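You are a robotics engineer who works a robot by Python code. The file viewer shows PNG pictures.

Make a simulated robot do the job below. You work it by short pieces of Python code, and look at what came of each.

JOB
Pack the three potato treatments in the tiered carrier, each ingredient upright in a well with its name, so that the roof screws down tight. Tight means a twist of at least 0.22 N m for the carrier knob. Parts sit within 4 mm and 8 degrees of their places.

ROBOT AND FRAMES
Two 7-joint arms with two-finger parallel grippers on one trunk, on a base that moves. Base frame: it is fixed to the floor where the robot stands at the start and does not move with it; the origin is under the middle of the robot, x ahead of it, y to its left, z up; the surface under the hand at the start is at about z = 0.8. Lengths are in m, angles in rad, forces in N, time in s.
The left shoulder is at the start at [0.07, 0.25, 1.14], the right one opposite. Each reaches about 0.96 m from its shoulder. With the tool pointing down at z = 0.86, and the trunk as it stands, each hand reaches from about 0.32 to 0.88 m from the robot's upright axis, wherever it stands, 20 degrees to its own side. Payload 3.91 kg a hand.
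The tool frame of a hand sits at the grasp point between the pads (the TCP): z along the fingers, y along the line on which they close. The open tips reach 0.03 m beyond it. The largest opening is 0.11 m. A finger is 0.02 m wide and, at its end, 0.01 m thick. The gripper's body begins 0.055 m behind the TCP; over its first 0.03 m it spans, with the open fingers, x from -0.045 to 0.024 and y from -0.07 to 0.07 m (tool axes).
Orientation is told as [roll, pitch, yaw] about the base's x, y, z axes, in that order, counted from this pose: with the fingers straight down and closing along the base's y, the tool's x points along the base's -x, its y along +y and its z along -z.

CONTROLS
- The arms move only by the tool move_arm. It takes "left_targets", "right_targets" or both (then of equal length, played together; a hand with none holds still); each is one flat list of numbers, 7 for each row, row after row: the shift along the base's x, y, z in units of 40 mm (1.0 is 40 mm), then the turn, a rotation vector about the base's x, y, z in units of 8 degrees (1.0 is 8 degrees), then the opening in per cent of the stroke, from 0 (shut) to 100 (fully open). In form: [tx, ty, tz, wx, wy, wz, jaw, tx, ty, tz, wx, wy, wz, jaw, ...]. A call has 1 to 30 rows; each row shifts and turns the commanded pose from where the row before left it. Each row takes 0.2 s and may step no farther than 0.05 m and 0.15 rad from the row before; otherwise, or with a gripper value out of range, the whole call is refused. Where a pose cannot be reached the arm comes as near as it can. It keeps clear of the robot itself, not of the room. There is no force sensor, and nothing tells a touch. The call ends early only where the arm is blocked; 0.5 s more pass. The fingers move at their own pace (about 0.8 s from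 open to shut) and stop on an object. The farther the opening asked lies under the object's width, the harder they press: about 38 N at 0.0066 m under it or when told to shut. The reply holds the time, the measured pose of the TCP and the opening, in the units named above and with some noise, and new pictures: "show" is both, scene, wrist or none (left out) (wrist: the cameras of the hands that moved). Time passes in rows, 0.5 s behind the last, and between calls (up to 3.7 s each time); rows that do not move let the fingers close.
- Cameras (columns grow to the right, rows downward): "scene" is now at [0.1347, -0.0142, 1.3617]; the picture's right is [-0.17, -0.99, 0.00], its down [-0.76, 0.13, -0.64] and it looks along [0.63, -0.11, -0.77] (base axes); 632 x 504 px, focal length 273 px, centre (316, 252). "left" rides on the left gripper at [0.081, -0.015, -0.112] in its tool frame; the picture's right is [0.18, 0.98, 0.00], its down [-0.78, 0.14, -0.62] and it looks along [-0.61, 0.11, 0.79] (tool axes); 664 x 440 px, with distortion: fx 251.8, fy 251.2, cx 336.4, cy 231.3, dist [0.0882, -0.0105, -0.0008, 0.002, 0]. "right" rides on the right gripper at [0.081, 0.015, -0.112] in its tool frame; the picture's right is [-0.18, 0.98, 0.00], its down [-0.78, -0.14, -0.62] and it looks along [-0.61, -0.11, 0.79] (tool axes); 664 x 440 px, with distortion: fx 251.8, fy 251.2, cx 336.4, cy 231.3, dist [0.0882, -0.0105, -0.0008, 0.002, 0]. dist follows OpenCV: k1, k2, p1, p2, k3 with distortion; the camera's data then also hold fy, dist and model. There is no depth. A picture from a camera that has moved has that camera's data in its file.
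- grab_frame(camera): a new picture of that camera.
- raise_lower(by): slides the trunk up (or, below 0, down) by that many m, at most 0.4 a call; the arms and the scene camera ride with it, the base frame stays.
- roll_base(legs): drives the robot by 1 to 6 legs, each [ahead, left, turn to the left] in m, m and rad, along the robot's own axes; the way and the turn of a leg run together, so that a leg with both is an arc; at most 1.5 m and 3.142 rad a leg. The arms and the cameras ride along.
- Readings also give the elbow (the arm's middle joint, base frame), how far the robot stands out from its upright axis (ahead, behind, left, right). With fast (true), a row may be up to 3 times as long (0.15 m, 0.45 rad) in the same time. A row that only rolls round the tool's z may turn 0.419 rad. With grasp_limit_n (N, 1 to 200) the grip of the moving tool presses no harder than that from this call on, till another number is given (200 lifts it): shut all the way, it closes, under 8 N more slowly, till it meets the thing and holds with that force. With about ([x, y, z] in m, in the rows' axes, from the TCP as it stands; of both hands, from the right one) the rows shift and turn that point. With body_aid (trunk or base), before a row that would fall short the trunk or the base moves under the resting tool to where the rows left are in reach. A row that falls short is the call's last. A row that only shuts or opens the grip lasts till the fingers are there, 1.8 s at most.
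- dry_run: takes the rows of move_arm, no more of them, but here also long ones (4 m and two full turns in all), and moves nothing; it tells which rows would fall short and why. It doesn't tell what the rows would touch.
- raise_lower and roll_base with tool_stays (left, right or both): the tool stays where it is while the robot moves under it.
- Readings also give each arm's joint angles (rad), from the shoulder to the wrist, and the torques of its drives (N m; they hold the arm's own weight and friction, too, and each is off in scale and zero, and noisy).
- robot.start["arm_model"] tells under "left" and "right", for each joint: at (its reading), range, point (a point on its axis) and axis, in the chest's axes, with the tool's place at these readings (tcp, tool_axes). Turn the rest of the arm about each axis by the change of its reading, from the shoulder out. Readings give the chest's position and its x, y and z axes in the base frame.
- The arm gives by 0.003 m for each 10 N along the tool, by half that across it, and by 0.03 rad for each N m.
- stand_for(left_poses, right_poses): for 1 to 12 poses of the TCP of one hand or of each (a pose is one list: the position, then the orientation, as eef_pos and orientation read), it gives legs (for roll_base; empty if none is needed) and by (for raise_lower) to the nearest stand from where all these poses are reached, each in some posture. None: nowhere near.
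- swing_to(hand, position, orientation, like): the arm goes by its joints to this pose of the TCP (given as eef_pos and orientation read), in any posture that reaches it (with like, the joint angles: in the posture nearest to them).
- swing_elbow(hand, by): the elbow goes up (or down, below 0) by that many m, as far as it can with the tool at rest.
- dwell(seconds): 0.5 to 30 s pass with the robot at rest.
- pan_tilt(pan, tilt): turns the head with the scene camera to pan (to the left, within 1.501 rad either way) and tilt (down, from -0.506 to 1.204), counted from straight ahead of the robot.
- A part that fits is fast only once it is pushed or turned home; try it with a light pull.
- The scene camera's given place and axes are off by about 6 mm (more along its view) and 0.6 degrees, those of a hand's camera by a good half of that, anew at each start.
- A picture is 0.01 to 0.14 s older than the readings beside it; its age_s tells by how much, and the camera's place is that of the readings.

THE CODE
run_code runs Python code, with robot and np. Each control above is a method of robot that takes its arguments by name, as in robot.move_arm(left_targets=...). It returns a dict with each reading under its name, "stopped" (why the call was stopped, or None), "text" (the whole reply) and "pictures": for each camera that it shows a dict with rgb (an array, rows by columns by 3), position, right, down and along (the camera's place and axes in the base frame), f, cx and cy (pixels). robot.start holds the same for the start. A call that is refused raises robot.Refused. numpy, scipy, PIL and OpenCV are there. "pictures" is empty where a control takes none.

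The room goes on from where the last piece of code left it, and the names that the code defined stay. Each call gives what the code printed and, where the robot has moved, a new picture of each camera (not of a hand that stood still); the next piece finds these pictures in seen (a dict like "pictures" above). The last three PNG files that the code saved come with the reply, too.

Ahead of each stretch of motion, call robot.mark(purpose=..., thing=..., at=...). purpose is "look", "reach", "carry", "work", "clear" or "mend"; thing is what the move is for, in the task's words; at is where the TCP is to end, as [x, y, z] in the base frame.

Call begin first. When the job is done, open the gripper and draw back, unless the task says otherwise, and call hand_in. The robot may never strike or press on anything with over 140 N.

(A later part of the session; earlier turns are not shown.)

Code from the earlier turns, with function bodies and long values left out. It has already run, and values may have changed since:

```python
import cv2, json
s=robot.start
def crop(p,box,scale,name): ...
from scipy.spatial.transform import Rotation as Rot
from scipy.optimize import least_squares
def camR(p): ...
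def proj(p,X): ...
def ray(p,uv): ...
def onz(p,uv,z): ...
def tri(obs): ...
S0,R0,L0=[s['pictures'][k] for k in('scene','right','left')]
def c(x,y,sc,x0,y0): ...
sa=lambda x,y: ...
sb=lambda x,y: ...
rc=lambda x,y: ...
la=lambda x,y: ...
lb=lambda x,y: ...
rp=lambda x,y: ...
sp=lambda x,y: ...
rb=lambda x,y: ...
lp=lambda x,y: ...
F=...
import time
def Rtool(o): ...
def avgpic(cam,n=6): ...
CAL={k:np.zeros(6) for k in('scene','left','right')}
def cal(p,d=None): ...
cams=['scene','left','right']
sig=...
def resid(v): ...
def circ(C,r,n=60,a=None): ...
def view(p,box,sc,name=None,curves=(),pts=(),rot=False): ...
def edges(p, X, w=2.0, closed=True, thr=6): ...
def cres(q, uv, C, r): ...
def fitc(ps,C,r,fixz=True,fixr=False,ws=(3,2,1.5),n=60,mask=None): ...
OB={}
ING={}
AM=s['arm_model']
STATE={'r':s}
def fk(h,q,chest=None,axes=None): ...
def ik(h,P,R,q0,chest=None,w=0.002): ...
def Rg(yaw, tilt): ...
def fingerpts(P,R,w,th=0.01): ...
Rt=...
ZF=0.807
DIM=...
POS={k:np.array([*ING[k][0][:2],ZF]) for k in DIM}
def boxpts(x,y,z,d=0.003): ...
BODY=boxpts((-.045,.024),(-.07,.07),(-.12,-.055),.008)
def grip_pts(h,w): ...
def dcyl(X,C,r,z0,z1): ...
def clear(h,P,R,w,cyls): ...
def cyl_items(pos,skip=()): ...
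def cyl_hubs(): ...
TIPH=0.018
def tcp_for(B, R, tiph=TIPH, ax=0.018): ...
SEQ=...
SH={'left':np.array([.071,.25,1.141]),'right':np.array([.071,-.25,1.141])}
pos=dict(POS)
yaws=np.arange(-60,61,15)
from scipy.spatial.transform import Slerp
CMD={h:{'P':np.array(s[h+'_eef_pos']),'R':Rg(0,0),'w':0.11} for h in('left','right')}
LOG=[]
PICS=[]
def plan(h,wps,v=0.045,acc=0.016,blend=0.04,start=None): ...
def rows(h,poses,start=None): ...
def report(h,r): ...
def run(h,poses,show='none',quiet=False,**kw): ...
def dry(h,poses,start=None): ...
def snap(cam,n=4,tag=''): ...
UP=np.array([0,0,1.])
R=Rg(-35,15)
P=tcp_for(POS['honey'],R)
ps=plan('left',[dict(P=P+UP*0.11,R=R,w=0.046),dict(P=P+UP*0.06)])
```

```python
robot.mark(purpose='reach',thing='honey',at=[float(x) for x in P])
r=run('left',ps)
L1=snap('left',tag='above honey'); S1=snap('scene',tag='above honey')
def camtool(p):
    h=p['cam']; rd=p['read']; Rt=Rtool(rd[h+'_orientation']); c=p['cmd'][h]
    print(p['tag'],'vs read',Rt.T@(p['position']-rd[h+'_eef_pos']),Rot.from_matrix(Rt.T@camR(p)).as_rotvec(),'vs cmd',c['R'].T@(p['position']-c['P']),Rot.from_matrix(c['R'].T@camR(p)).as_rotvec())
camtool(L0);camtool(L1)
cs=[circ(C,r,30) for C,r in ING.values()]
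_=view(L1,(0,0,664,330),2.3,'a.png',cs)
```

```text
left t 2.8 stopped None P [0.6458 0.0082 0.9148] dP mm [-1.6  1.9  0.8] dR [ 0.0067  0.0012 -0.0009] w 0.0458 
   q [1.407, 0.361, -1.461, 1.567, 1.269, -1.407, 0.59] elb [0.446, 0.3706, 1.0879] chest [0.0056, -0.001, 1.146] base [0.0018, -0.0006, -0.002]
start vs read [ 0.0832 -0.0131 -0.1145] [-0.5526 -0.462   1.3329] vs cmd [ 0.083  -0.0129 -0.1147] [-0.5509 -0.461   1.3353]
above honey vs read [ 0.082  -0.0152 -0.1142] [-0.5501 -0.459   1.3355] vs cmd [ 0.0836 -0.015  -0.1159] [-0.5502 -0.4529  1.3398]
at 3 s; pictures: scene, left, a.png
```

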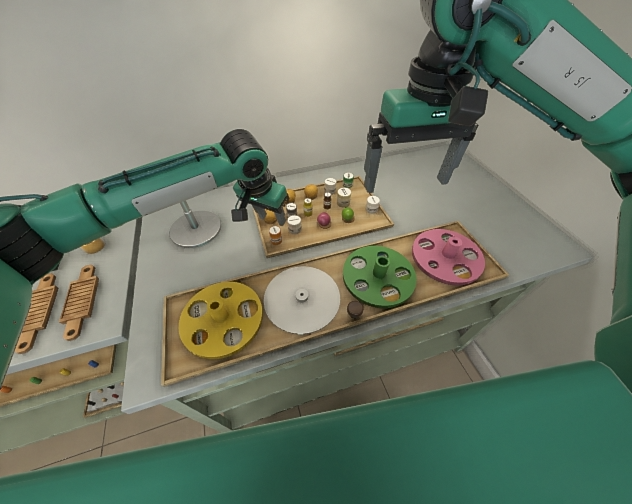

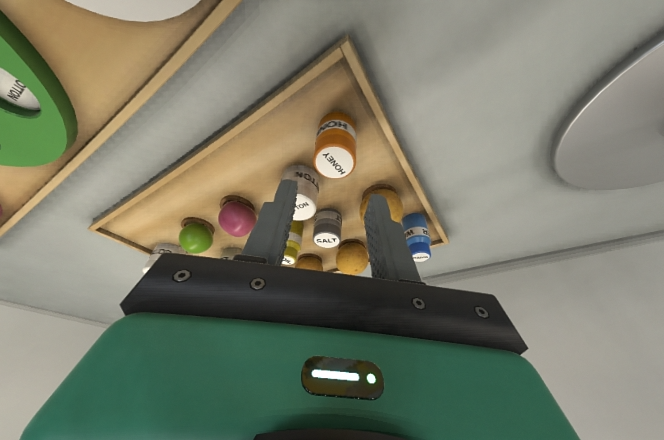

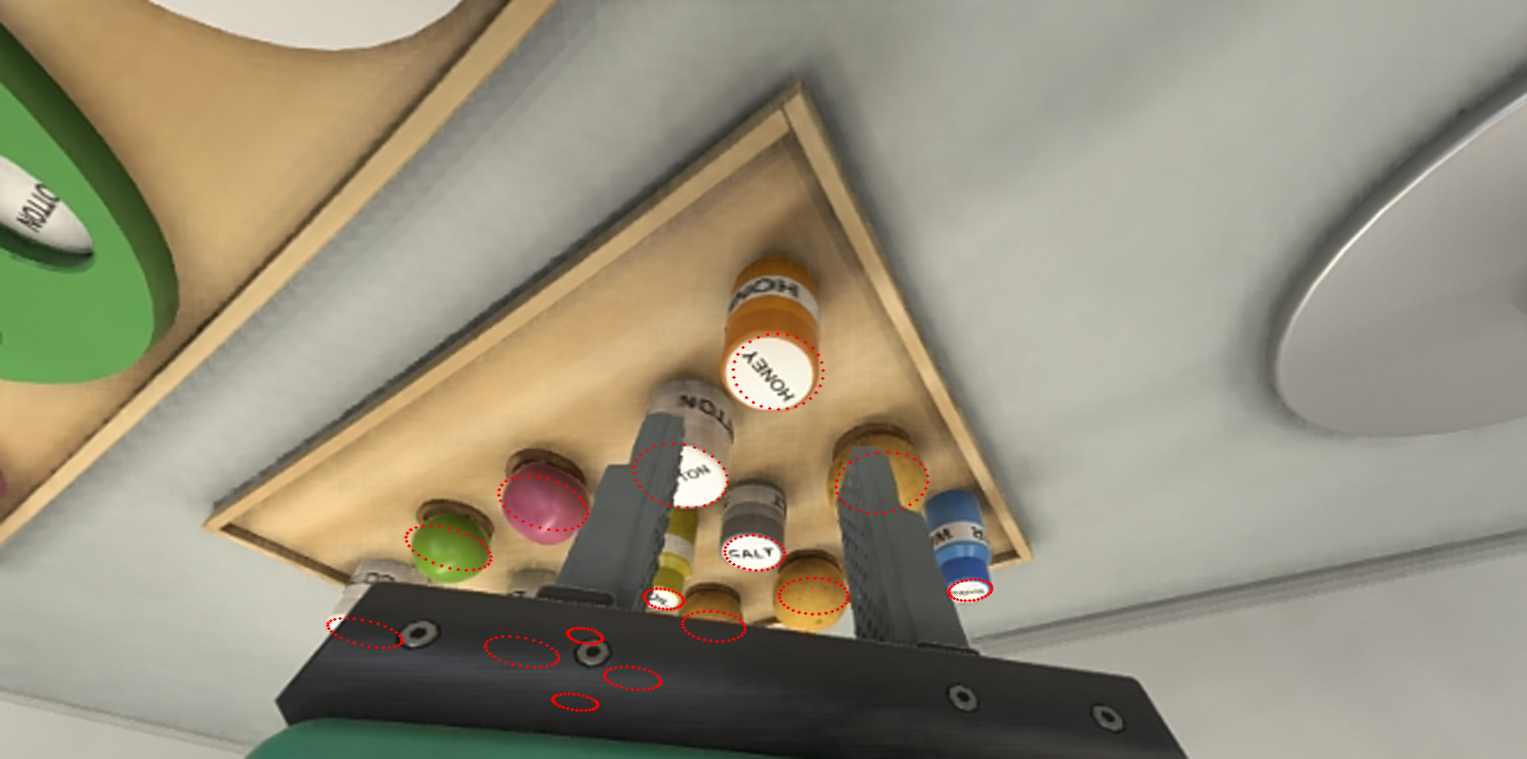

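```python
TOFF={}   # given camera frame in the tool frame, mean over the readings
def upd_toff():
    for h in('left','right'):
        t=[];rr=[]
        for p in PICS:
            if p['cam']==h and p['read'] is not None:
                rd=p['read']; Rt=Rtool(rd[h+'_orientation']); t.append(Rt.T@(p['position']-rd[h+'_eef_pos'])); rr.append(Rt.T@camR(p))
        TOFF[h]=(np.mean(t,0),Rot.from_matrix(rr).mean().as_matrix())
upd_toff()
def toolpose(p):
    t,Rc=TOFF[p['cam']]; Rt=camR(p)@Rc.T; return p['position']-Rt@t,Rt
def gmask(p):
    if 'gm' in p: return p['gm']
    H,W=p['rgb'].shape[:2]; m=np.zeros((H,W),np.uint8)
    if p['cam']!='scene':
        h=p['cam']; P,Rt=toolpose(p); w=p['read'][h+'_gripper_width']; q=cal(p)
        bs=[boxpts((-.01,.01),(sg*w/2,sg*(w/2+.0105)),(.006,.03),.01) for sg in(-1,1)]+[boxpts((-.011,.011),(sg*w/2,sg*(w/2+.015)),(-.06,.006),.01) for sg in(-1,1)]
        for b in bs: cv2.fillConvexPoly(m,cv2.convexHull(proj(q,b@Rt.T+P).astype(np.int32)),1)
        poly=np.array([(0,440),(100,290),(118,255),(160,250),(495,291),(520,310),(664,420),(664,440)]) if h=='left' else np.array([(0,440),(95,345),(120,300),(140,279),(510,236),(545,232),(570,262),(664,400),(664,440)])
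        cv2.fillPoly(m,[poly.astype(np.int32)],1); m=cv2.dilate(m,np.ones((9,9),np.uint8))
    p['gm']=m; return m
def occl(q,X,cyls):
    O=q['position']; D=X-O; hit=np.zeros(len(X),bool); t=np.linspace(0.3,0.985,120)
    Y=O+D[:,None,:]*t[None,:,None]
    for C,r,z0,z1 in cyls:
        hit|=((np.hypot(Y[...,0]-C[0],Y[...,1]-C[1])<r+.002)&(Y[...,2]>z0)&(Y[...,2]<z1+.002)).any(1)
    return hit
# features: name -> dict(C, r, kind, [rz])
FE={}
for k,(C,r) in ING.items():
    if k in('potA','potB','potC','lime','onion'): FE[k]=dict(C=C.copy(),r=DIM[k][0],kind='ell',asp=1.12)
    else: FE[k]=dict(C=C.copy(),r=r-.0008,kind='c')
for k,(C,r) in OB.items(): FE[k]=dict(C=C.copy(),r=r,kind='c')
FE['green_hub']['C'][:2]=FE['green']['C'][:2]; FE['green_hub']['r']=.0165
FE['roof_hub']=dict(C=np.array([0.459,-0.0415,0.8223]),r=.015,kind='c'); FE['knob']=dict(C=np.array([0.3961,-0.1508,0.8371]),r=.017,kind='c')
FE['foot']=dict(C=np.array([0.7411,0.2307,0.8145]),r=.069,kind='c')
def curve(f,q,C=None,r=None,n=48):
    C=f['C'] if C is None else C; r=f['r'] if r is None else r
    if f['kind']=='c': return circ(C,r,n if r<.05 else 120)
    A=np.array([r,r,r*f['asp']]); o=(q['position']-C)/A; d=np.linalg.norm(o); u=o/d
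    e1=np.cross(u,[0,0,1.]); e1/=np.linalg.norm(e1); e2=np.cross(u,e1); a=np.linspace(0,2*np.pi,n,endpoint=False)[:,None]
    return C+A*(u/d+np.sqrt(1-1/d**2)*(np.cos(a)*e1+np.sin(a)*e2))
def measure(p,f,cyls=(),ws=(4,2.5,1.5),minfrac=.6,C0=None,usemask=True,dbg=False,fixr=False):
    q=cal(p); C=(f['C'] if C0 is None else C0).copy(); r=f['r']; H,W=p['rgb'].shape[:2]
    if ((curve(f,q,C)-q['position'])@q['along']).min()<0.03: return None
    if p['cam']=='scene': ws=(2,1.5,1)
    for w in ws:
        X=curve(f,q,C,r); uv0=proj(q,X)
        ins=(uv0[:,0]>4)&(uv0[:,0]<W-4)&(uv0[:,1]>4)&(uv0[:,1]<H-4)
        if ins.mean()<minfrac: return None
        uv,ok,g=edges(p,X,w); ui=np.clip(uv0,0,[W-1,H-1]).astype(int)
        vis=ins&~occl(q,X,cyls)
        if usemask: vis&=gmask(p)[ui[:,1],ui[:,0]]==0
        ok&=vis
        if vis.mean()<minfrac or ok.sum()<10: return None
        t=np.roll(uv0,-1,0)-np.roll(uv0,1,0); t/=np.linalg.norm(t,axis=1,keepdims=True); n=np.stack([t[:,1],-t[:,0]],1)
        def g_(v): return ((proj(q,curve(f,q,C+[v[0],v[1],0],r+(0 if fixr else v[2])))-uv)*n).sum(1)[ok] 
        o=least_squares(g_,np.zeros(3),loss='cauchy',f_scale=.35,x_scale=.001,diff_step=None)
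        C=C+[o.x[0],o.x[1],0]; r=r+(0 if fixr else o.x[2])
    return dict(uv=proj(q,C)[0],C=C,r=r,e=np.median(abs(o.fun)),inl=(abs(o.fun)<.6).sum()/len(X),pts=uv[ok])
OBS=[]  # (picture, name, uv, sigma)
def occluders(k): return [c for n,c in {**cyl_items(POS),**cyl_hubs()}.items() if n!=k]
def observe(p,names,minfrac=.7,add=True,verbose=True):
    out={}
    for k in names:
        m=measure(p,FE[k],occluders(k),minfrac=minfrac)
        if m is None or m['inl']<.45: continue
        out[k]=m
        if verbose: print('  %-10s d mm'%k,np.round((m['C']-FE[k]['C'])[:2]*1000,1),'r %.4f (%.4f) e %.2f inl %.2f'%(m['r'],FE[k]['r'],m['e'],m['inl']))
    return out
def show(p,ms,box,sc,name): 
    return view(p,box,sc,name,[curve(FE[k],cal(p),m['C'],m['r']) for k,m in ms.items()])
M={}
for nm,p in(('S0',S0),('L0',L0),('R0',R0),('L1',L1)):
    print(nm); M[nm]=observe(p,list(FE))
show(L1,M['L1'],(140,80,460,280),4.5,'a.png'); show(S0,M['S0'],(150,160,520,390),4,'b.png'); _=show(R0,M['R0'],(140,0,664,280),2.8,'c.png')
```

```text
S0
  water      d mm [0.1 0. ] r 0.0093 (0.0085) e 0.11 inl 1.00
  honey      d mm [ 0. -0.] r 0.0146 (0.0138) e 0.13 inl 1.00
  salt       d mm [-0.  0.] r 0.0144 (0.0136) e 0.12 inl 1.00
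  cot2       d mm [-0.  0.] r 0.0185 (0.0177) e 0.02 inl 1.00
  oil        d mm [-0. -0.] r 0.0097 (0.0089) e 0.12 inl 1.00
  iodine     d mm [-0. -0.] r 0.0092 (0.0083) e 0.13 inl 1.00
  cot3       d mm [ 0. -0.] r 0.0185 (0.0177) e 0.12 inl 1.00
  egg        d mm [0. 0.] r 0.0202 (0.0194) e 0.12 inl 1.00
  aloe       d mm [ 0.1 -0. ] r 0.0158 (0.0149) e 0.13 inl 0.98
  cot1       d mm [-0. -0.] r 0.0182 (0.0175) e 0.11 inl 1.00
  potA       d mm [-5.   0.5] r 0.0228 (0.0210) e 0.23 inl 0.75
  potB       d mm [-4.9  0.2] r 0.0226 (0.0210) e 0.22 inl 0.71
  potC       d mm [-5.9  0.9] r 0.0227 (0.0210) e 0.15 inl 0.67
  lime       d mm [0.9 0.5] r 0.0179 (0.0180) e 0.14 inl 0.85
  onion      d mm [-1.1  0.6] r 0.0195 (0.0190) e 0.13 inl 0.73
  green_hub  d mm [ 1.3 -1.8] r 0.0143 (0.0165) e 0.18 inl 0.58
  green      d mm [-0.4 -0.7] r 0.0902 (0.0901) e 0.13 inl 0.87
  pink_hub   d mm [-1.3 -0.4] r 0.0160 (0.0165) e 0.13 inl 0.83
  pink       d mm [-0.1 -0.9] r 0.0904 (0.0901) e 0.12 inl 0.93
  yellow_hub d mm [-1.8 -0. ] r 0.0161 (0.0165) e 0.14 inl 0.56
  yellow     d mm [-0.3  0. ] r 0.0901 (0.0904) e 0.11 inl 1.00
  g_potato   d mm [-0.8 -1.2] r 0.0225 (0.0224) e 0.22 inl 0.71
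  g_salt     d mm [ 1.3 -0.5] r 0.0176 (0.0160) e 0.15 inl 0.83
  g_cotton   d mm [-2.4  0.8] r 0.0175 (0.0182) e 0.15 inl 0.98
  g_lime     d mm [-0.8  0.1] r 0.0199 (0.0199) e 0.15 inl 0.94
  p_potato   d mm [-0.1 -0.9] r 0.0228 (0.0229) e 0.13 inl 0.94
  p_iodine   d mm [-0.7 -0.9] r 0.0128 (0.0131) e 0.10 inl 1.00
  p_onion    d mm [-0.5 -0.6] r 0.0207 (0.0211) e 0.12 inl 0.96
  p_cotton   d mm [-0.1 -1. ] r 0.0200 (0.0203) e 0.18 inl 0.85
  y_potato   d mm [-0.1 -0.1] r 0.0233 (0.0232) e 0.13 inl 0.92
  y_oil      d mm [-0.6  0. ] r 0.0146 (0.0152) e 0.11 inl 1.00
  y_egg      d mm [-0.6  0. ] r 0.0220 (0.0226) e 0.24 inl 0.77
  y_honey    d mm [0. 0.] r 0.0170 (0.0171) e 0.13 inl 0.98
  y_cotton   d mm [ 0.  -0.1] r 0.0204 (0.0204) e 0.23 inl 0.98
  roof_hub   d mm [-1.2  0.4] r 0.0148 (0.0150) e 0.13 inl 0.98
  knob       d mm [ 0.8 -1. ] r 0.0175 (0.0170) e 0.18 inl 0.69
  foot       d mm [-5.9 -2. ] r 0.0710 (0.0690) e 0.13 inl 0.83
L0
  iodine     d mm [ 1.8 -0.7] r 0.0087 (0.0083) e 0.12 inl 1.00
  egg        d mm [1.2 0. ] r 0.0202 (0.0194) e 0.13 inl 0.98
  aloe       d mm [1.4 0.2] r 0.0156 (0.0149) e 0.13 inl 0.94
  lime       d mm [1.6 1.7] r 0.0184 (0.0180) e 0.18 inl 0.71
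  onion      d mm [-0.1  3.2] r 0.0200 (0.0190) e 0.42 inl 0.54
  yellow_hub d mm [0. 0.] r 0.0165 (0.0165) e 0.01 inl 1.00
  g_cotton   d mm [-0.3  1.2] r 0.0165 (0.0182) e 0.47 inl 0.58
  y_potato   d mm [-0. -0.] r 0.0232 (0.0232) e 0.20 inl 0.90
  y_oil      d mm [ 0.1 -0. ] r 0.0152 (0.0152) e 0.26 inl 0.96
  y_egg      d mm [0.  0.1] r 0.0226 (0.0226) e 0.24 inl 0.88
  roof_hub   d mm [-0.  -0.4] r 0.0150 (0.0150) e 0.03 inl 0.83
  foot       d mm [-2.4 -0.4] r 0.0706 (0.0690) e 0.19 inl 0.78
R0
  cot1       d mm [ 0.8 -0.3] r 0.0181 (0.0175) e 0.12 inl 0.92
  lime       d mm [-3.4 -2.9] r 0.0212 (0.0180) e 0.28 inl 0.56
  onion      d mm [-2.7 -3.3] r 0.0224 (0.0190) e 0.26 inl 0.60
  green_hub  d mm [-0.3  0.4] r 0.0118 (0.0165) e 0.13 inl 1.00
  green      d mm [0. 0.] r 0.0901 (0.0901) e 0.12 inl 0.93
  pink_hub   d mm [-0.  0.] r 0.0165 (0.0165) e 0.06 inl 1.00
  pink       d mm [ 0. -0.] r 0.0902 (0.0901) e 0.12 inl 0.85
  g_potato   d mm [-0. -0.] r 0.0225 (0.0224) e 0.26 inl 0.65
  g_salt     d mm [0.5 0.1] r 0.0158 (0.0160) e 0.37 inl 0.48
  g_cotton   d mm [ 0. -0.] r 0.0182 (0.0182) e 0.12 inl 1.00
  g_water    d mm [ 0. -0.] r 0.0150 (0.0150) e 0.19 inl 0.81
  g_lime     d mm [-0.  0.] r 0.0199 (0.0199) e 0.25 inl 0.90
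  p_potato   d mm [-0. -0.] r 0.0228 (0.0229) e 0.13 inl 0.90
  p_iodine   d mm [ 0. -0.] r 0.0131 (0.0131) e 0.12 inl 0.96
  p_onion    d mm [-0. -0.] r 0.0211 (0.0211) e 0.13 inl 0.94
  p_cotton   d mm [-1.7 -1.6] r 0.0187 (0.0203) e 0.37 inl 0.67
  y_potato   d mm [0.9 0.3] r 0.0229 (0.0232) e 0.14 inl 0.92
  y_oil      d mm [0.7 0.2] r 0.0146 (0.0152) e 0.19 inl 0.94
  roof_hub   d mm [0.8 0.2] r 0.0148 (0.0150) e 0.11 inl 1.00
  knob       d mm [ 0.7 -0.1] r 0.0179 (0.0170) e 0.13 inl 0.81
  foot       d mm [-3.3 -5.1] r 0.0705 (0.0690) e 0.16 inl 0.82
L1
  honey      d mm [-0.4 -3. ] r 0.0143 (0.0138) e 0.12 inl 1.00
  salt       d mm [-0.6 -1.5] r 0.0141 (0.0136) e 0.12 inl 1.00
at 3 s; pictures: a.png, b.png, c.png
```

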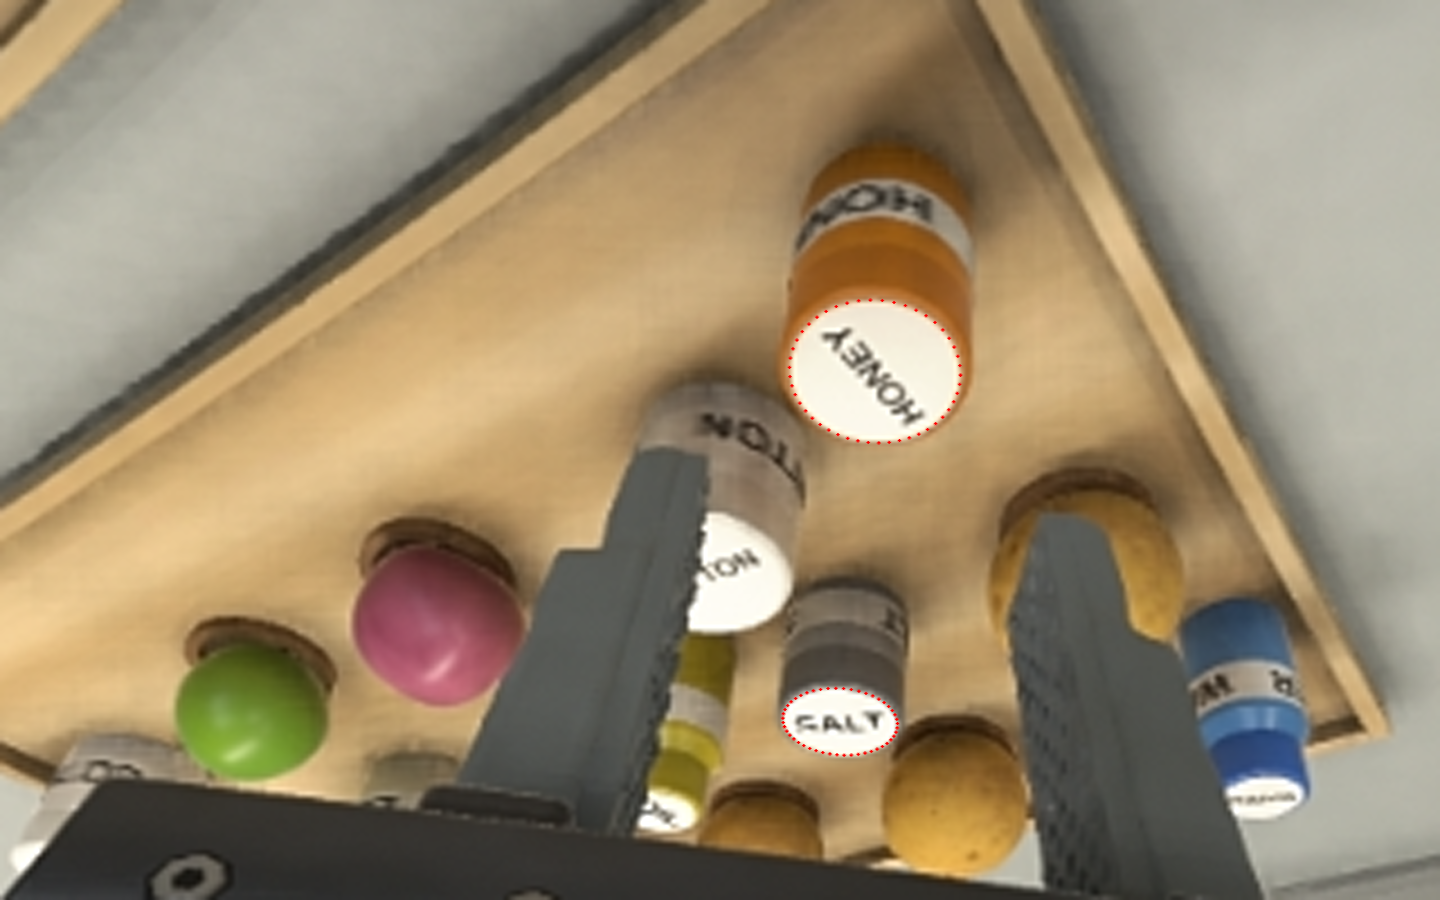

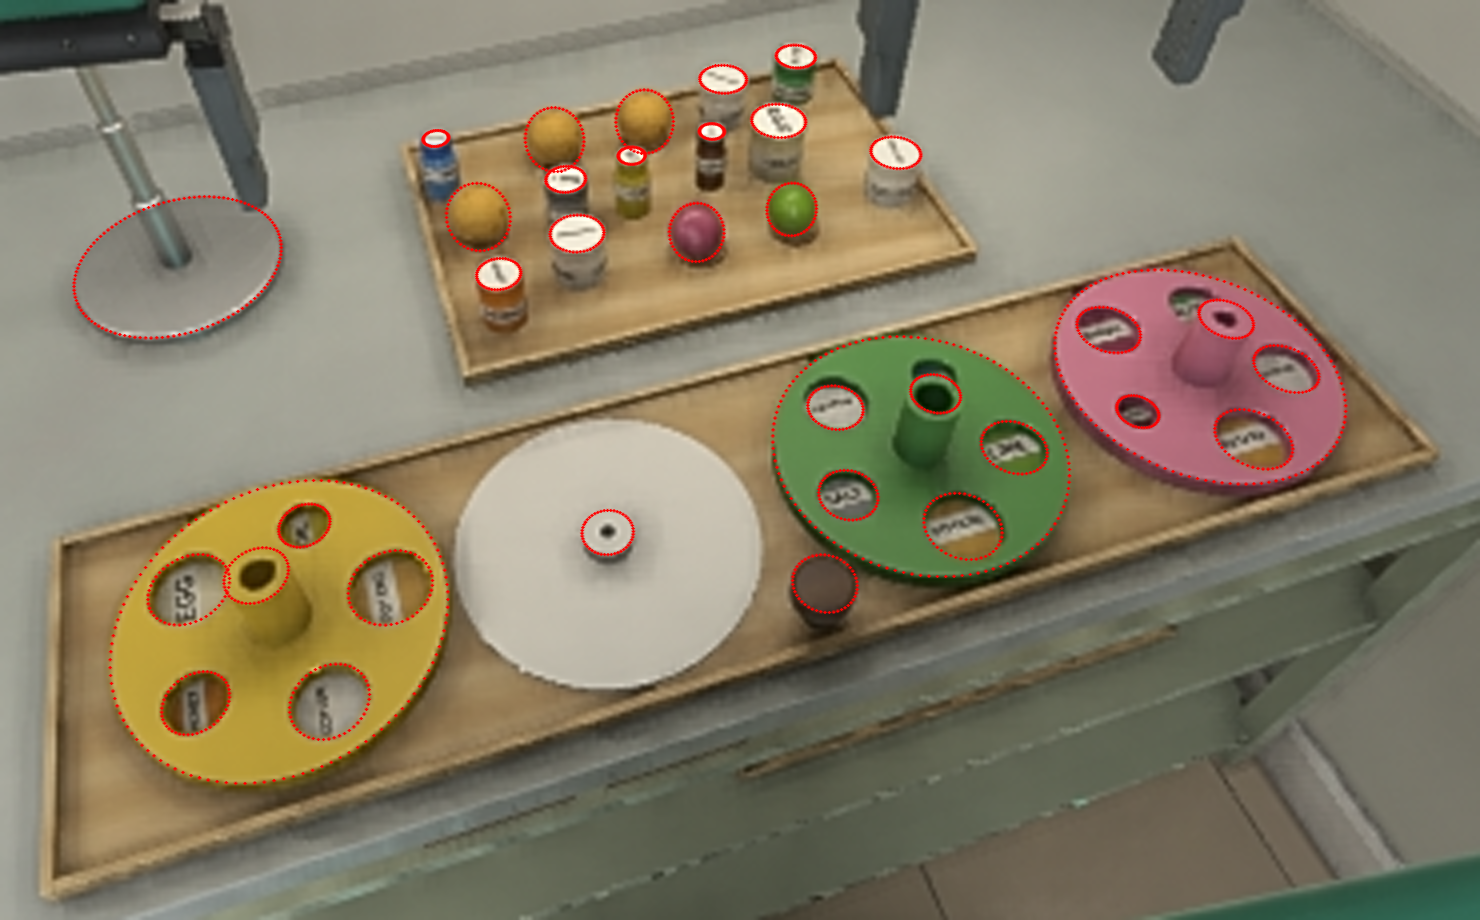

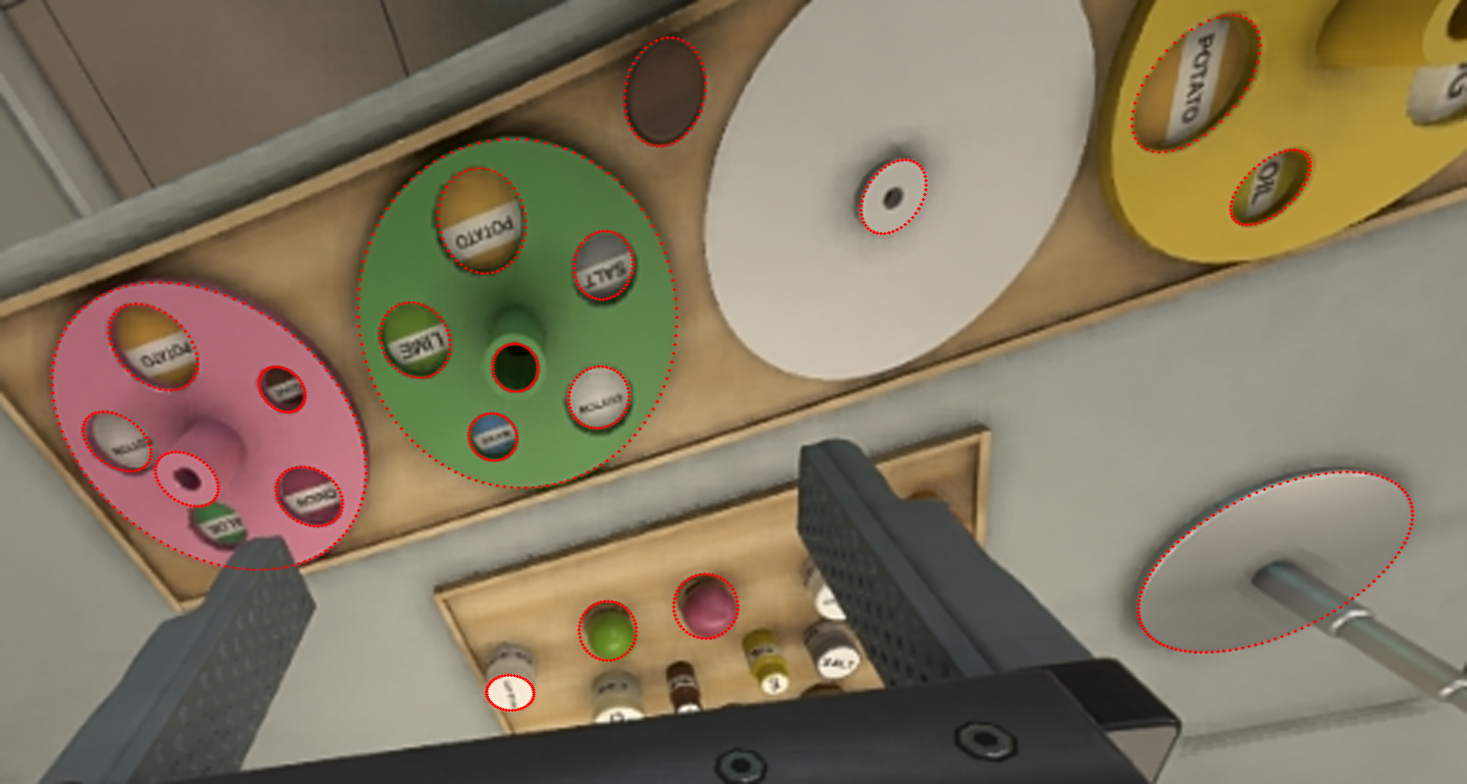

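```python
OBS=[]
def addobs(p,ms,keys,sig=.35):
    for k in keys:
        if k in ms: OBS.append((p,k,ms[k]['uv'],sig))
lids=['water','honey','salt','cot2','oil','iodine','cot3','egg','aloe','cot1']
addobs(S0,M['S0'],lids+['green','pink','yellow','pink_hub','roof_hub','y_potato','y_oil','y_honey','y_cotton','p_potato','p_iodine','p_onion','g_lime'],.25)
addobs(L0,M['L0'],['iodine','egg','aloe','yellow_hub','y_potato','y_oil','y_egg','roof_hub'])
addobs(R0,M['R0'],['cot1','green','pink','pink_hub','p_potato','p_iodine','p_onion','g_lime','y_potato','y_oil','roof_hub'])
addobs(L1,M['L1'],['honey','salt'])
l1=lambda x,y:c(x,y,4.5,140,80)
OBS+=[(L1,'water',l1(1263,797),.6),(R0,'oil',rb(887,589),.5),(R0,'salt',rb(1046,537),.5),(S0,'yellow_hub',sb(257,373),.5)]
for k in('post_base','post_s1','post_s2','tray_nl','tray_nr','big_fl','big_fr'):
    FE[k]=dict(C=tri([(cal(p),uv) for p,uv in F[k]])[0],r=0,kind='pt')
    for p,uv in F[k]: OBS.append((p,k,uv,.7))
OBS+=[(L1,'tray_nl',(800/2.3,83/2.3),1.),(L1,'tray_nr',(204/2.3,525/2.3),1.)]
fc=lambda x,y:c(x,y,3,90,140)
FING=[(L0,(1,-1),fc(464,97)),(L0,(-1,-1),fc(466,190)),(L0,(1,1),fc(987,187)),(L0,(-1,1),fc(955,256)),
      (R0,(1,-1),fc(455,158)),(R0,(-1,-1),fc(488,229)),(R0,(1,1),fc(1008,60)),(R0,(-1,1),fc(1005,148)),
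      (L1,(1,-1),l1(707,456)),(L1,(1,1),l1(1040,516)),(L1,(-1,1),l1(1008,630))]
ZEQ=[['green','pink','yellow']+[k for k in FE if k[:2] in('g_','p_','y_')],['pink_hub','yellow_hub','green_hub'],['tray_nl','tray_nr'],['big_fl','big_fr'],['cot1','cot2','cot3']]
XYEQ=[['pink','pink_hub'],['yellow','yellow_hub'],['green','green_hub'],['post_base','post_s1','post_s2']]
from scipy.sparse import lil_matrix
TD={'left':np.zeros(3),'right':np.zeros(3)}; PD={}
def ba(verbose=True):
    upd_toff()
    nm=sorted({o[1] for o in OBS}); ps=[]; 
    for o in OBS:
        if not any(o[0] is p for p in ps): ps.append(o[0])
    pi={id(p):i for i,p in enumerate(ps)}; ni={k:i for i,k in enumerate(nm)}
    byp=[[o for o in OBS if o[0] is p] for p in ps]; X0=np.array([FE[k]['C'] for k in nm])
    idx=[np.array([ni[o[1]] for o in b]) for b in byp]; uvs=[np.array([o[2] for o in b]) for b in byp]; sg=[np.array([o[3] for o in b])[:,None] for b in byp]
    Rs=[camR(p) for p in ps]; nr={h:sum(p['cam']==h for p in PICS) for h in TD}
    fp=[(p,sx,uv,*toolpose(p)) for p,sx,uv in FING]
    def f(v):
        D={k:v[6*i:6*i+6] for i,k in enumerate(cams)}; T={'left':v[18:21],'right':v[21:24]}; G=v[24:27]; E=v[27:27+6*len(ps)].reshape(-1,6); X=v[27+6*len(ps):].reshape(-1,3); r=[]
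        for i,p in enumerate(ps): r.append(((proj(cal(p,D[p['cam']]+E[i]),X[idx[i]])-uvs[i])/sg[i]).ravel())
        for p,sx,uv,P,Rt in fp:
            w=p['read'][p['cam']+'_gripper_width']; x=np.array([sx[0]*(.01+G[0]),sx[1]*(w/2+G[1]),.03+G[2]])+T[p['cam']]
            r.append((proj(cal(p,D[p['cam']]),Rt@x+P)[0]-uv)/1.0)
        r+=[D[k]/sig[k] for k in cams]+[T[h]/(.0013/np.sqrt(nr[h])+.0003) for h in T]+[G/.0006,(E/[.0002,.0002,.0002,.0005,.0005,.0005]).ravel(),((X-X0)/.02).ravel()]
        for g in ZEQ:
            z=X[[ni[k] for k in g if k in ni],2]; r.append((z-z.mean())/.0003 if len(z) else [])
        for g in XYEQ:
            z=X[[ni[k] for k in g if k in ni],:2]; r.append(((z-z.mean(0))/.0002).ravel() if len(z) else [])
        return np.concatenate(r)
    v0=np.r_[np.concatenate([CAL[k] for k in cams]),TD['left'],TD['right'],np.zeros(3+6*len(ps)),X0.ravel()]
    o=least_squares(f,v0,loss='soft_l1',f_scale=1.5,x_scale=.001,max_nfev=25); v=o.x
    sd=np.sqrt(np.diag(np.linalg.inv(o.jac.T@o.jac)))
    for i,k in enumerate(cams): CAL[k]=v[6*i:6*i+6]; print(k,CAL[k],'sd',sd[6*i:6*i+6])
    TD['left'],TD['right']=v[18:21],v[21:24]; print('tool shift',TD,'finger',v[24:27],'rms',np.sqrt(np.mean(o.fun**2)))
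    X=v[27+6*len(ps):].reshape(-1,3); SD=sd[27+6*len(ps):].reshape(-1,3)
    for k,x,d in zip(nm,X,SD):
        FE[k]['C']=x.copy()
        if verbose: print('%-10s'%k,x,np.round(d*1000,1),' '.join('%.1f'%np.linalg.norm(proj(cal(p),x)[0]-uv) for p,n,uv,_ in OBS if n==k))
    for p in PICS: p.pop('gm',None)
t0=time.time(); ba(); print(time.time()-t0)
for p,sx,uv in FING:
    P_,Rt=toolpose(p); w=p['read'][p['cam']+'_gripper_width']; print(p['cam'],sx,proj(cal(p),Rt@(np.array([sx[0]*.01,sx[1]*w/2,.03])+TD[p['cam']])+P_)[0]-uv)
```

```text
scene [ 0.0011  0.0004 -0.0102 -0.0037  0.0014  0.0021] sd [0.0022 0.0022 0.002  0.003  0.003  0.0021]
left [ 0.0022 -0.0031 -0.001   0.0025 -0.001  -0.0006] sd [0.0011 0.0012 0.0014 0.0031 0.0026 0.0023]
right [ 0.0031  0.0023  0.0035 -0.001  -0.0038  0.0028] sd [0.0014 0.0014 0.0014 0.0028 0.0026 0.0024]
tool shift {'left': array([ 0.0003,  0.0002, -0.0004]), 'right': array([ 0.0006, -0.0004,  0.0006])} finger [-0.0002  0.0008 -0.    ] rms 0.3351941432116498
aloe       [ 0.8584 -0.2527  0.8447] [3.6 2.4 2.8] 0.0 0.1
big_fl     [0.5154 0.2809 0.8092] [2.1 2.3 4.5] 0.2 0.2
big_fr     [ 0.6317 -0.5298  0.8092] [3.7 4.5 4.5] 0.3 0.2
cot1       [ 0.7269 -0.2951  0.8453] [3.7 2.1 3.6] 0.0 0.0
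cot2       [ 0.6824 -0.0515  0.8453] [3.8 1.3 3.7] 0.0
cot3       [ 0.8377 -0.1878  0.8453] [4.9 2.  3.7] 0.0
egg        [ 0.7703 -0.2159  0.8521] [2.8 2.  2.5] 0.0 0.1
g_lime     [ 0.4756 -0.2959  0.8176] [1.3 1.7 1.9] 0.2 0.2
green      [ 0.486  -0.2379  0.8176] [1.3 1.5 1.9] 0.1 0.1
honey      [0.6484 0.0045 0.8503] [1.8 1.2 2.5] 0.3 0.1
iodine     [ 0.7622 -0.1628  0.8558] [2.8 1.8 2.5] 0.0 0.1
oil        [ 0.7425 -0.0996  0.8576] [3.4 1.3 3.1] 0.1 0.2
p_iodine   [ 0.4881 -0.3828  0.8176] [1.5 2.1 1.9] 0.1 0.1
p_onion    [ 0.5564 -0.3945  0.8176] [1.7 2.2 1.9] 0.0 0.0
p_potato   [ 0.4554 -0.4441  0.8176] [1.5 2.4 1.9] 0.1 0.1
pink       [ 0.5143 -0.4365  0.8176] [1.6 2.3 1.9] 0.1 0.0
pink_hub   [ 0.5143 -0.4365  0.8663] [1.6 2.3 2. ] 0.1 0.1
post_base  [0.739  0.2321 0.8143] [2.4 1.8 2.7] 0.5 0.4 0.3
post_s1    [0.739  0.2321 0.8724] [2.4 1.8 2.4] 0.2 0.2 0.3
post_s2    [0.739  0.2321 0.9341] [2.4 1.8 2.1] 0.3 0.1
roof_hub   [ 0.4575 -0.0396  0.8209] [1.1 1.  2. ] 0.1 0.1 0.1
salt       [ 0.7441 -0.0508  0.8416] [1.9 1.2 1.8] 0.1 0.1 0.1
tray_nl    [0.5955 0.0366 0.8098] [1.2 1.1 2.2] 0.7 0.8 0.7
tray_nr    [ 0.6502 -0.3379  0.8098] [1.5 2.2 2.1] 0.5 0.3 1.0
water      [0.7871 0.0388 0.8577] [5.3 1.2 3.7] 0.0 0.1
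y_cotton   [0.3838 0.1179 0.8176] [1.3 1.2 1.9] 0.0
y_egg      [0.4641 0.1963 0.8176] [1.3 1.2 1.9] 0.1
y_honey    [0.3951 0.1868 0.8176] [1.3 1.3 1.9] 0.0
y_oil      [0.495  0.1344 0.8176] [1.2 1.1 1.9] 0.1 0.2 0.1
y_potato   [0.4453 0.0857 0.8176] [1.1 1.  1.9] 0.2 0.3 0.2
yellow     [0.4368 0.1442 0.8176] [1.1 1.1 1.9] 0.0
yellow_hub [0.4368 0.1442 0.8663] [1.1 1.1 2. ] 0.1 0.3
5.898894548416138
left (1, -1) [0.7725 0.8471]
left (-1, -1) [ 1.4843 -1.9793]
left (1, 1) [-0.9631 -0.6431]
left (-1, 1) [-1.2718  0.5533]
right (1, -1) [ 0.4697 -1.5909]
right (-1, -1) [2.0531 0.9572]
right (1, 1) [-1.2207 -0.3802]
right (-1, 1) [-1.5134  1.2832]
left (1, -1) [1.7202 1.0597]
left (1, 1) [-0.9664 -0.5155]
left (-1, 1) [-1.5011 -0.7992]
at 3 s; pictures: none, as the robot has not moved
```

```python
def tcp_true(p):
    P,Rt=toolpose(p); return P+Rt@TD[p['cam']],Rt
def cmd_err(p):
    P,Rt=tcp_true(p); c=p['cmd'][p['cam']]
    return P-c['P'],Rot.from_matrix(Rt@c['R'].T).as_rotvec()
print(cmd_err(L0),cmd_err(L1),cmd_err(R0))
C=FE['honey']['C']; Cs=FE['salt']['C']
cs=[circ([C[0],C[1],z],.015,40) for z in(.804,)]+[circ(C-[0,0,.0005],.0155,40)]+[circ([Cs[0],Cs[1],z],.0155,40) for z in(.804,)]
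view(L1,(290,95,390,260),6,'a.png',cs)
G=FE['green']['C']; Cw=OB['g_cotton'][0]-OB['green'][0]+G
view(L1,(0,0,110,180),5.5,'b.png',[circ([G[0],G[1],z],.09,200) for z in(.8176,.804)]+[circ([Cw[0],Cw[1],z],.0202,60) for z in(.8176,.808)])
_=view(S0,(255,195,345,255),14,'c.png',cs)
```

```text
(array([-0.0007,  0.0013,  0.0007]), array([-0.0003,  0.0001, -0.0012])) (array([-0.0021,  0.0011,  0.0008]), array([ 0.0082,  0.0024, -0.0015])) (array([-0.0006, -0.0004, -0.0006]), array([ 0.   ,  0.001, -0.001]))
at 3 s; pictures: a.png, b.png, c.png
```

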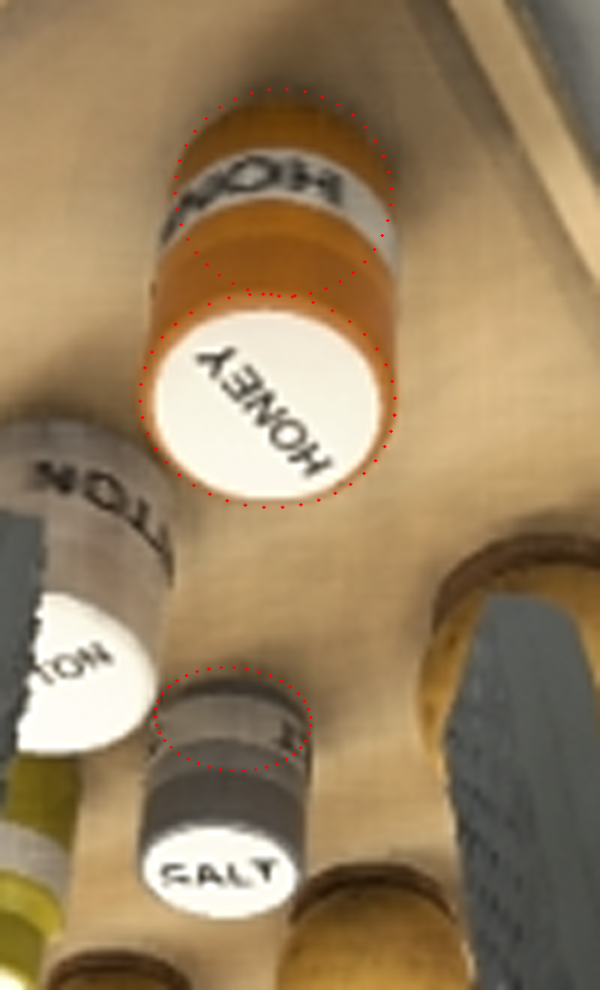

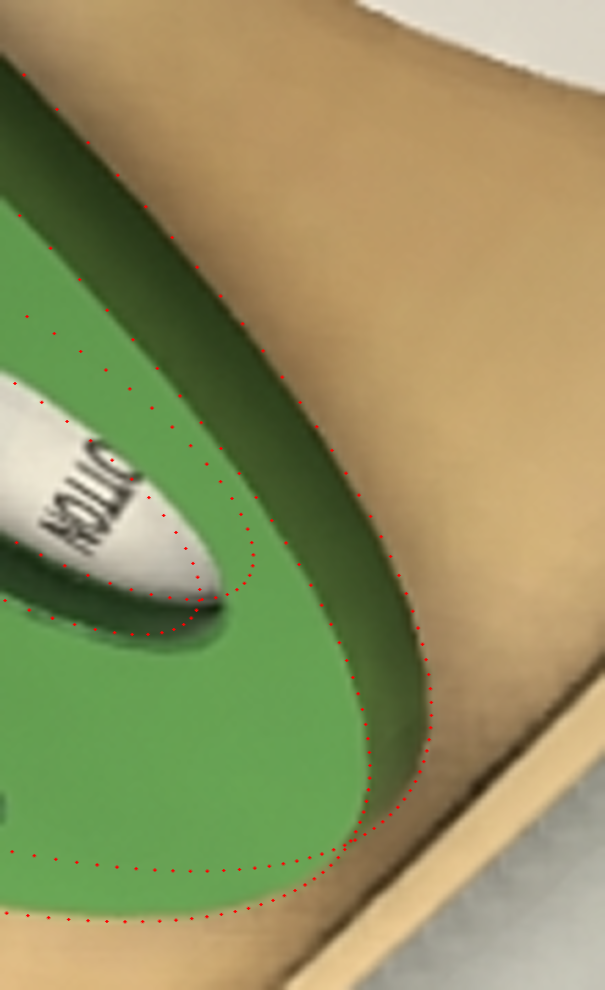

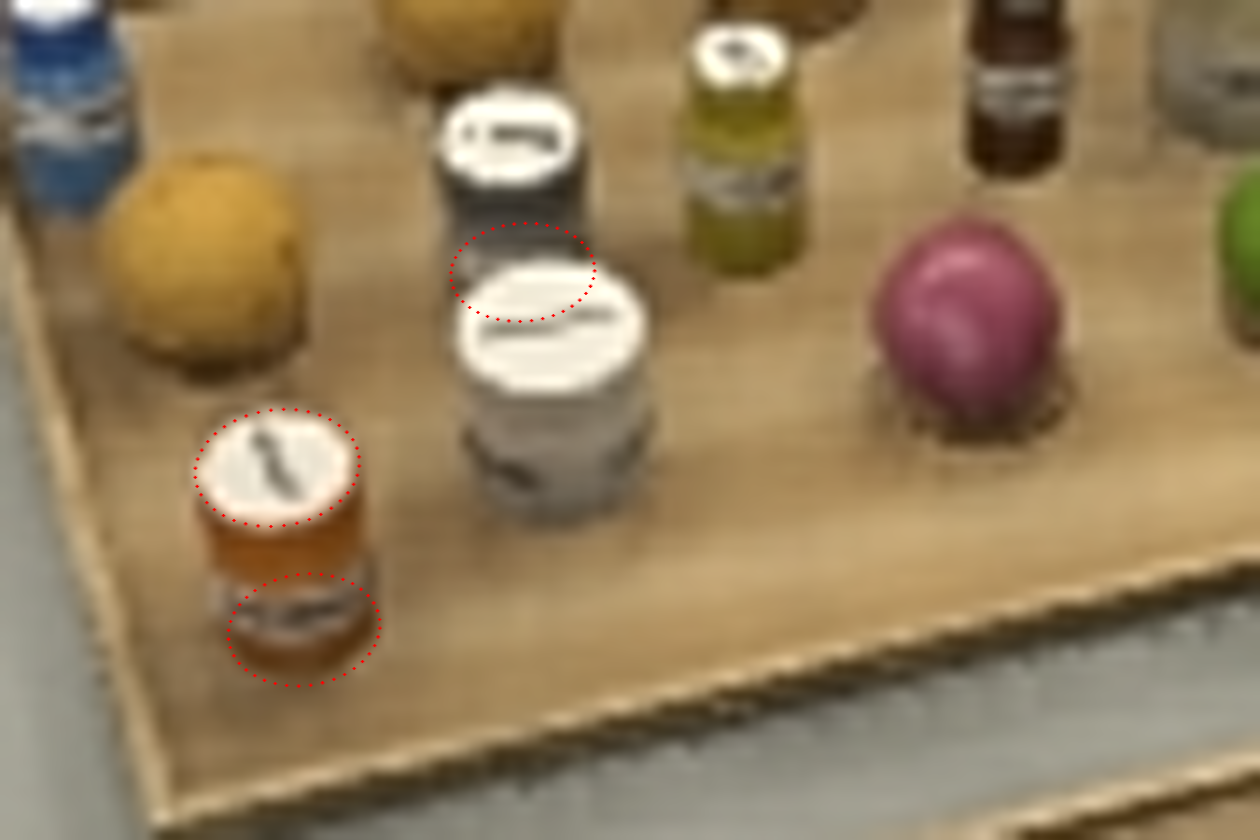

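```python
ZF=0.8045; TIPH=0.019
for k in POS: POS[k]=np.array([*FE[k]['C'][:2],ZF])
ERR={'left':cmd_err(L1)[0],'right':cmd_err(R0)[0]}
def close(h,f=15,show='none'):
    return run(h,[dict(CMD[h],w=0.0)],grasp_limit_n=f,show=show)
R=CMD['left']['R']; P=tcp_for(POS['honey'],R,TIPH)
ps=plan('left',[dict(P=P-ERR['left'],v=.025)])
r=run('left',ps+[dict(ps[-1]),dict(ps[-1],w=0.0)],grasp_limit_n=15)
L2=snap('left',tag='honey held'); print(cmd_err(L2)); camtool(L2)
_=view(L2,(230,100,450,290),5,'a.png',[circ(FE['honey']['C'],.0143)])
```

```text
left t 5.1 stopped None P [0.6437 0.0075 0.854 ] dP mm [-3.   1.5  2.4] dR [0.0018 0.0009 0.0011] w 0.0311 
   q [1.318, 0.354, -1.496, 1.536, 1.189, -1.328, 0.583] elb [0.4381, 0.3679, 1.0529] chest [0.0055, -0.001, 1.146] base [0.0018, -0.0006, -0.002]
(array([-0.0024,  0.0013,  0.0017]), array([ 0.0036,  0.0018, -0.004 ]))
honey held vs read [ 0.0817 -0.0137 -0.1133] [-0.549  -0.461   1.3394] vs cmd [ 0.0841 -0.0144 -0.1166] [-0.5489 -0.4584  1.3394]
at 5 s; pictures: scene, left, a.png
```

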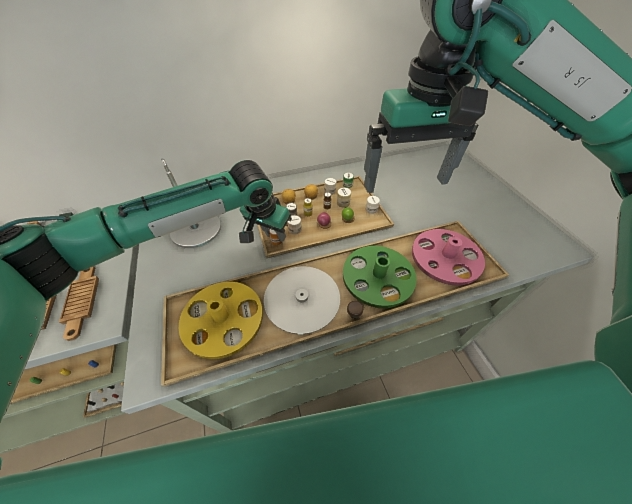

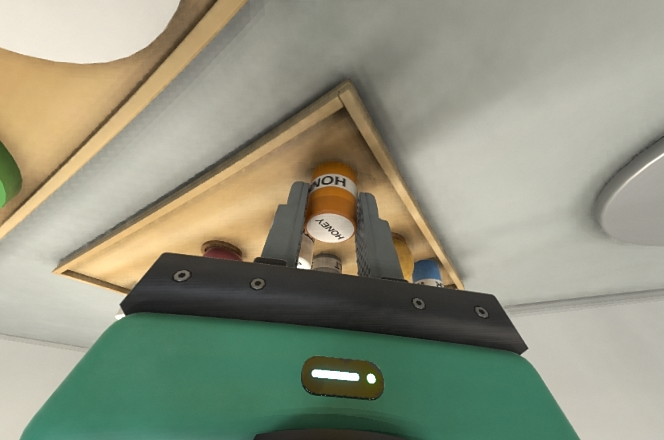

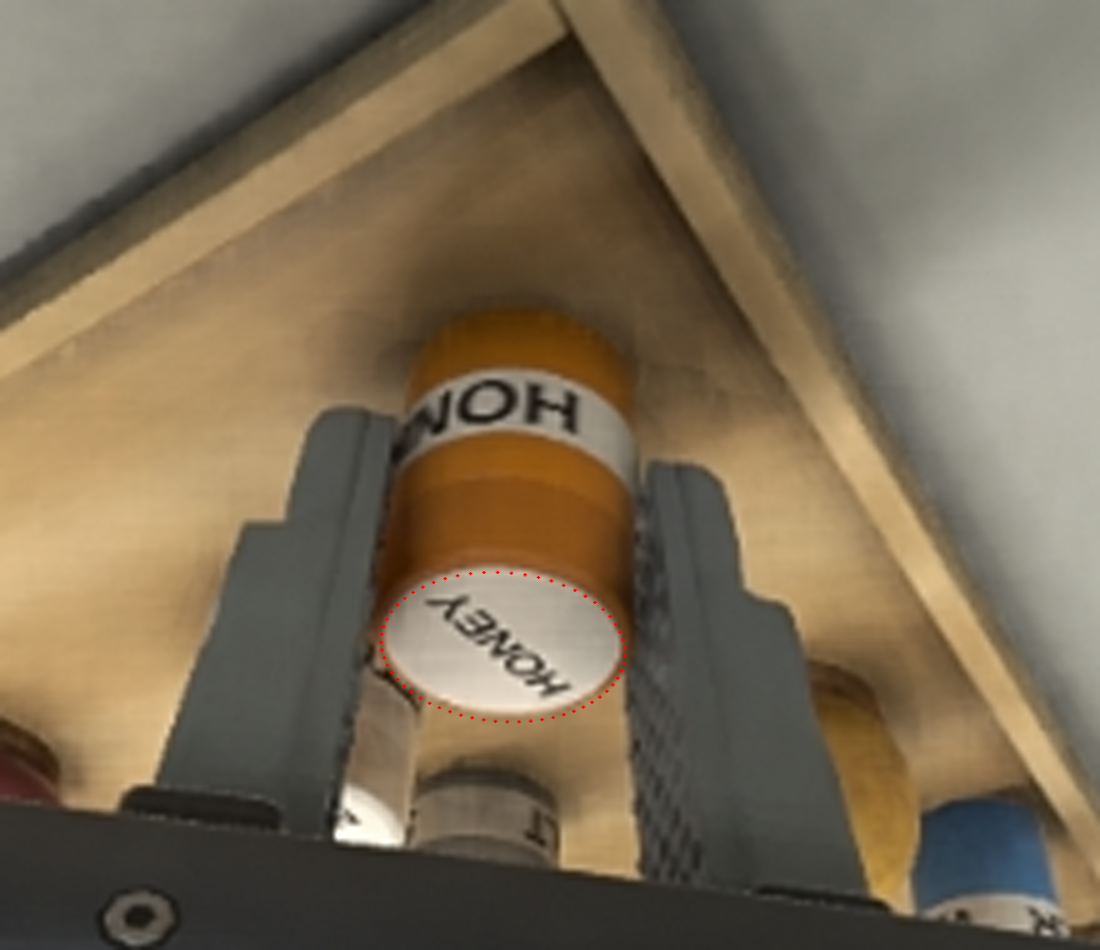

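```python
S2=snap('scene',tag='post visible')
m=measure(L2,FE['honey'],usemask=False); print(m['C']-FE['honey']['C'],m['r'],m['inl'])
OBS.append((L2,'honey',m['uv'],.8)); l2=lambda x,y:c(x,y,5,230,100)
OBS.append((L2,'tray_nr',(52.5,272),1.2))
def grasp_state(p,k,B):
    # item base point in the true tool frame
    P,Rt=tcp_true(p); return dict(k=k,b=Rt.T@(np.array(B)-P),up=Rt.T@UP)
HELD={'left':grasp_state(L2,'honey',[*m['C'][:2],ZF])}; print(HELD)
ZW=0.8085
def put_pose(h,B,R): return np.array(B)-R@HELD[h]['b']-ERR[h]
R=Rg(-45,15); B=np.array([*FE['y_honey']['C'][:2],ZW]); Pp=put_pose('left',B,R); P0=CMD['left']['P']
ps=plan('left',[dict(P=P0+UP*.085,b=.035),dict(P=Pp+UP*.085,R=R,b=.02),dict(P=Pp+UP*.022,v=.03)])
for p in ps: print(p['P'])
dry('left',ps)
robot.mark(purpose='carry',thing='honey',at=[float(x) for x in Pp])
r=run('left',ps)
L3=snap('left',tag='honey over well'); print(cmd_err(L3))
def ovl(p,box,sc,name,keys=None,extra=[]):
    q=cal(p); return view(p,box,sc,name,[curve(FE[k],q) for k in (keys or FE) if FE[k]['kind']!='pt']+extra)
_=ovl(L3,(0,0,664,330),2.3,'a.png'); _=view(S2,(140,145,230,255),9,'b.png')
```

```text
[-0.0012  0.0005  0.    ] 0.013755808990942245 0.9791666666666666
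{'left': {'k': 'honey', 'b': array([ 0.0089, -0.0004,  0.0481]), 'up': array([-0.2554,  0.0019, -0.9668])}}
[0.6467 0.006  0.8612]
[0.6467 0.006  0.8859]
[0.6421 0.0094 0.9243]
[0.6099 0.0327 0.9373]
[0.5744 0.0584 0.938 ]
[0.5389 0.0841 0.9387]
[0.5035 0.1099 0.9394]
[0.468  0.1356 0.9401]
[0.4325 0.1613 0.9407]
[0.4015 0.1838 0.9388]
[0.3948 0.1887 0.9124]
[0.3948 0.1887 0.888 ]
[0.3948 0.1887 0.8785]
13 every row is in reach
left t 8.7 stopped None P [0.393  0.1891 0.8791] dP mm [-1.8  0.4  0.6] dR [-0.0001 -0.0001 -0.0006] w 0.0309 
   q [1.211, 1.045, -1.466, 2.461, 1.14, -1.365, 0.634] elb [0.2753, 0.5869, 1.065] chest [0.005, 0.0018, 1.1424] base [0.0018, -0.0006, -0.002]
(array([-0.0019,  0.0003,  0.0006]), array([ 0.0026, -0.0019, -0.0046]))
at 9 s; pictures: scene, left, a.png, b.png
```

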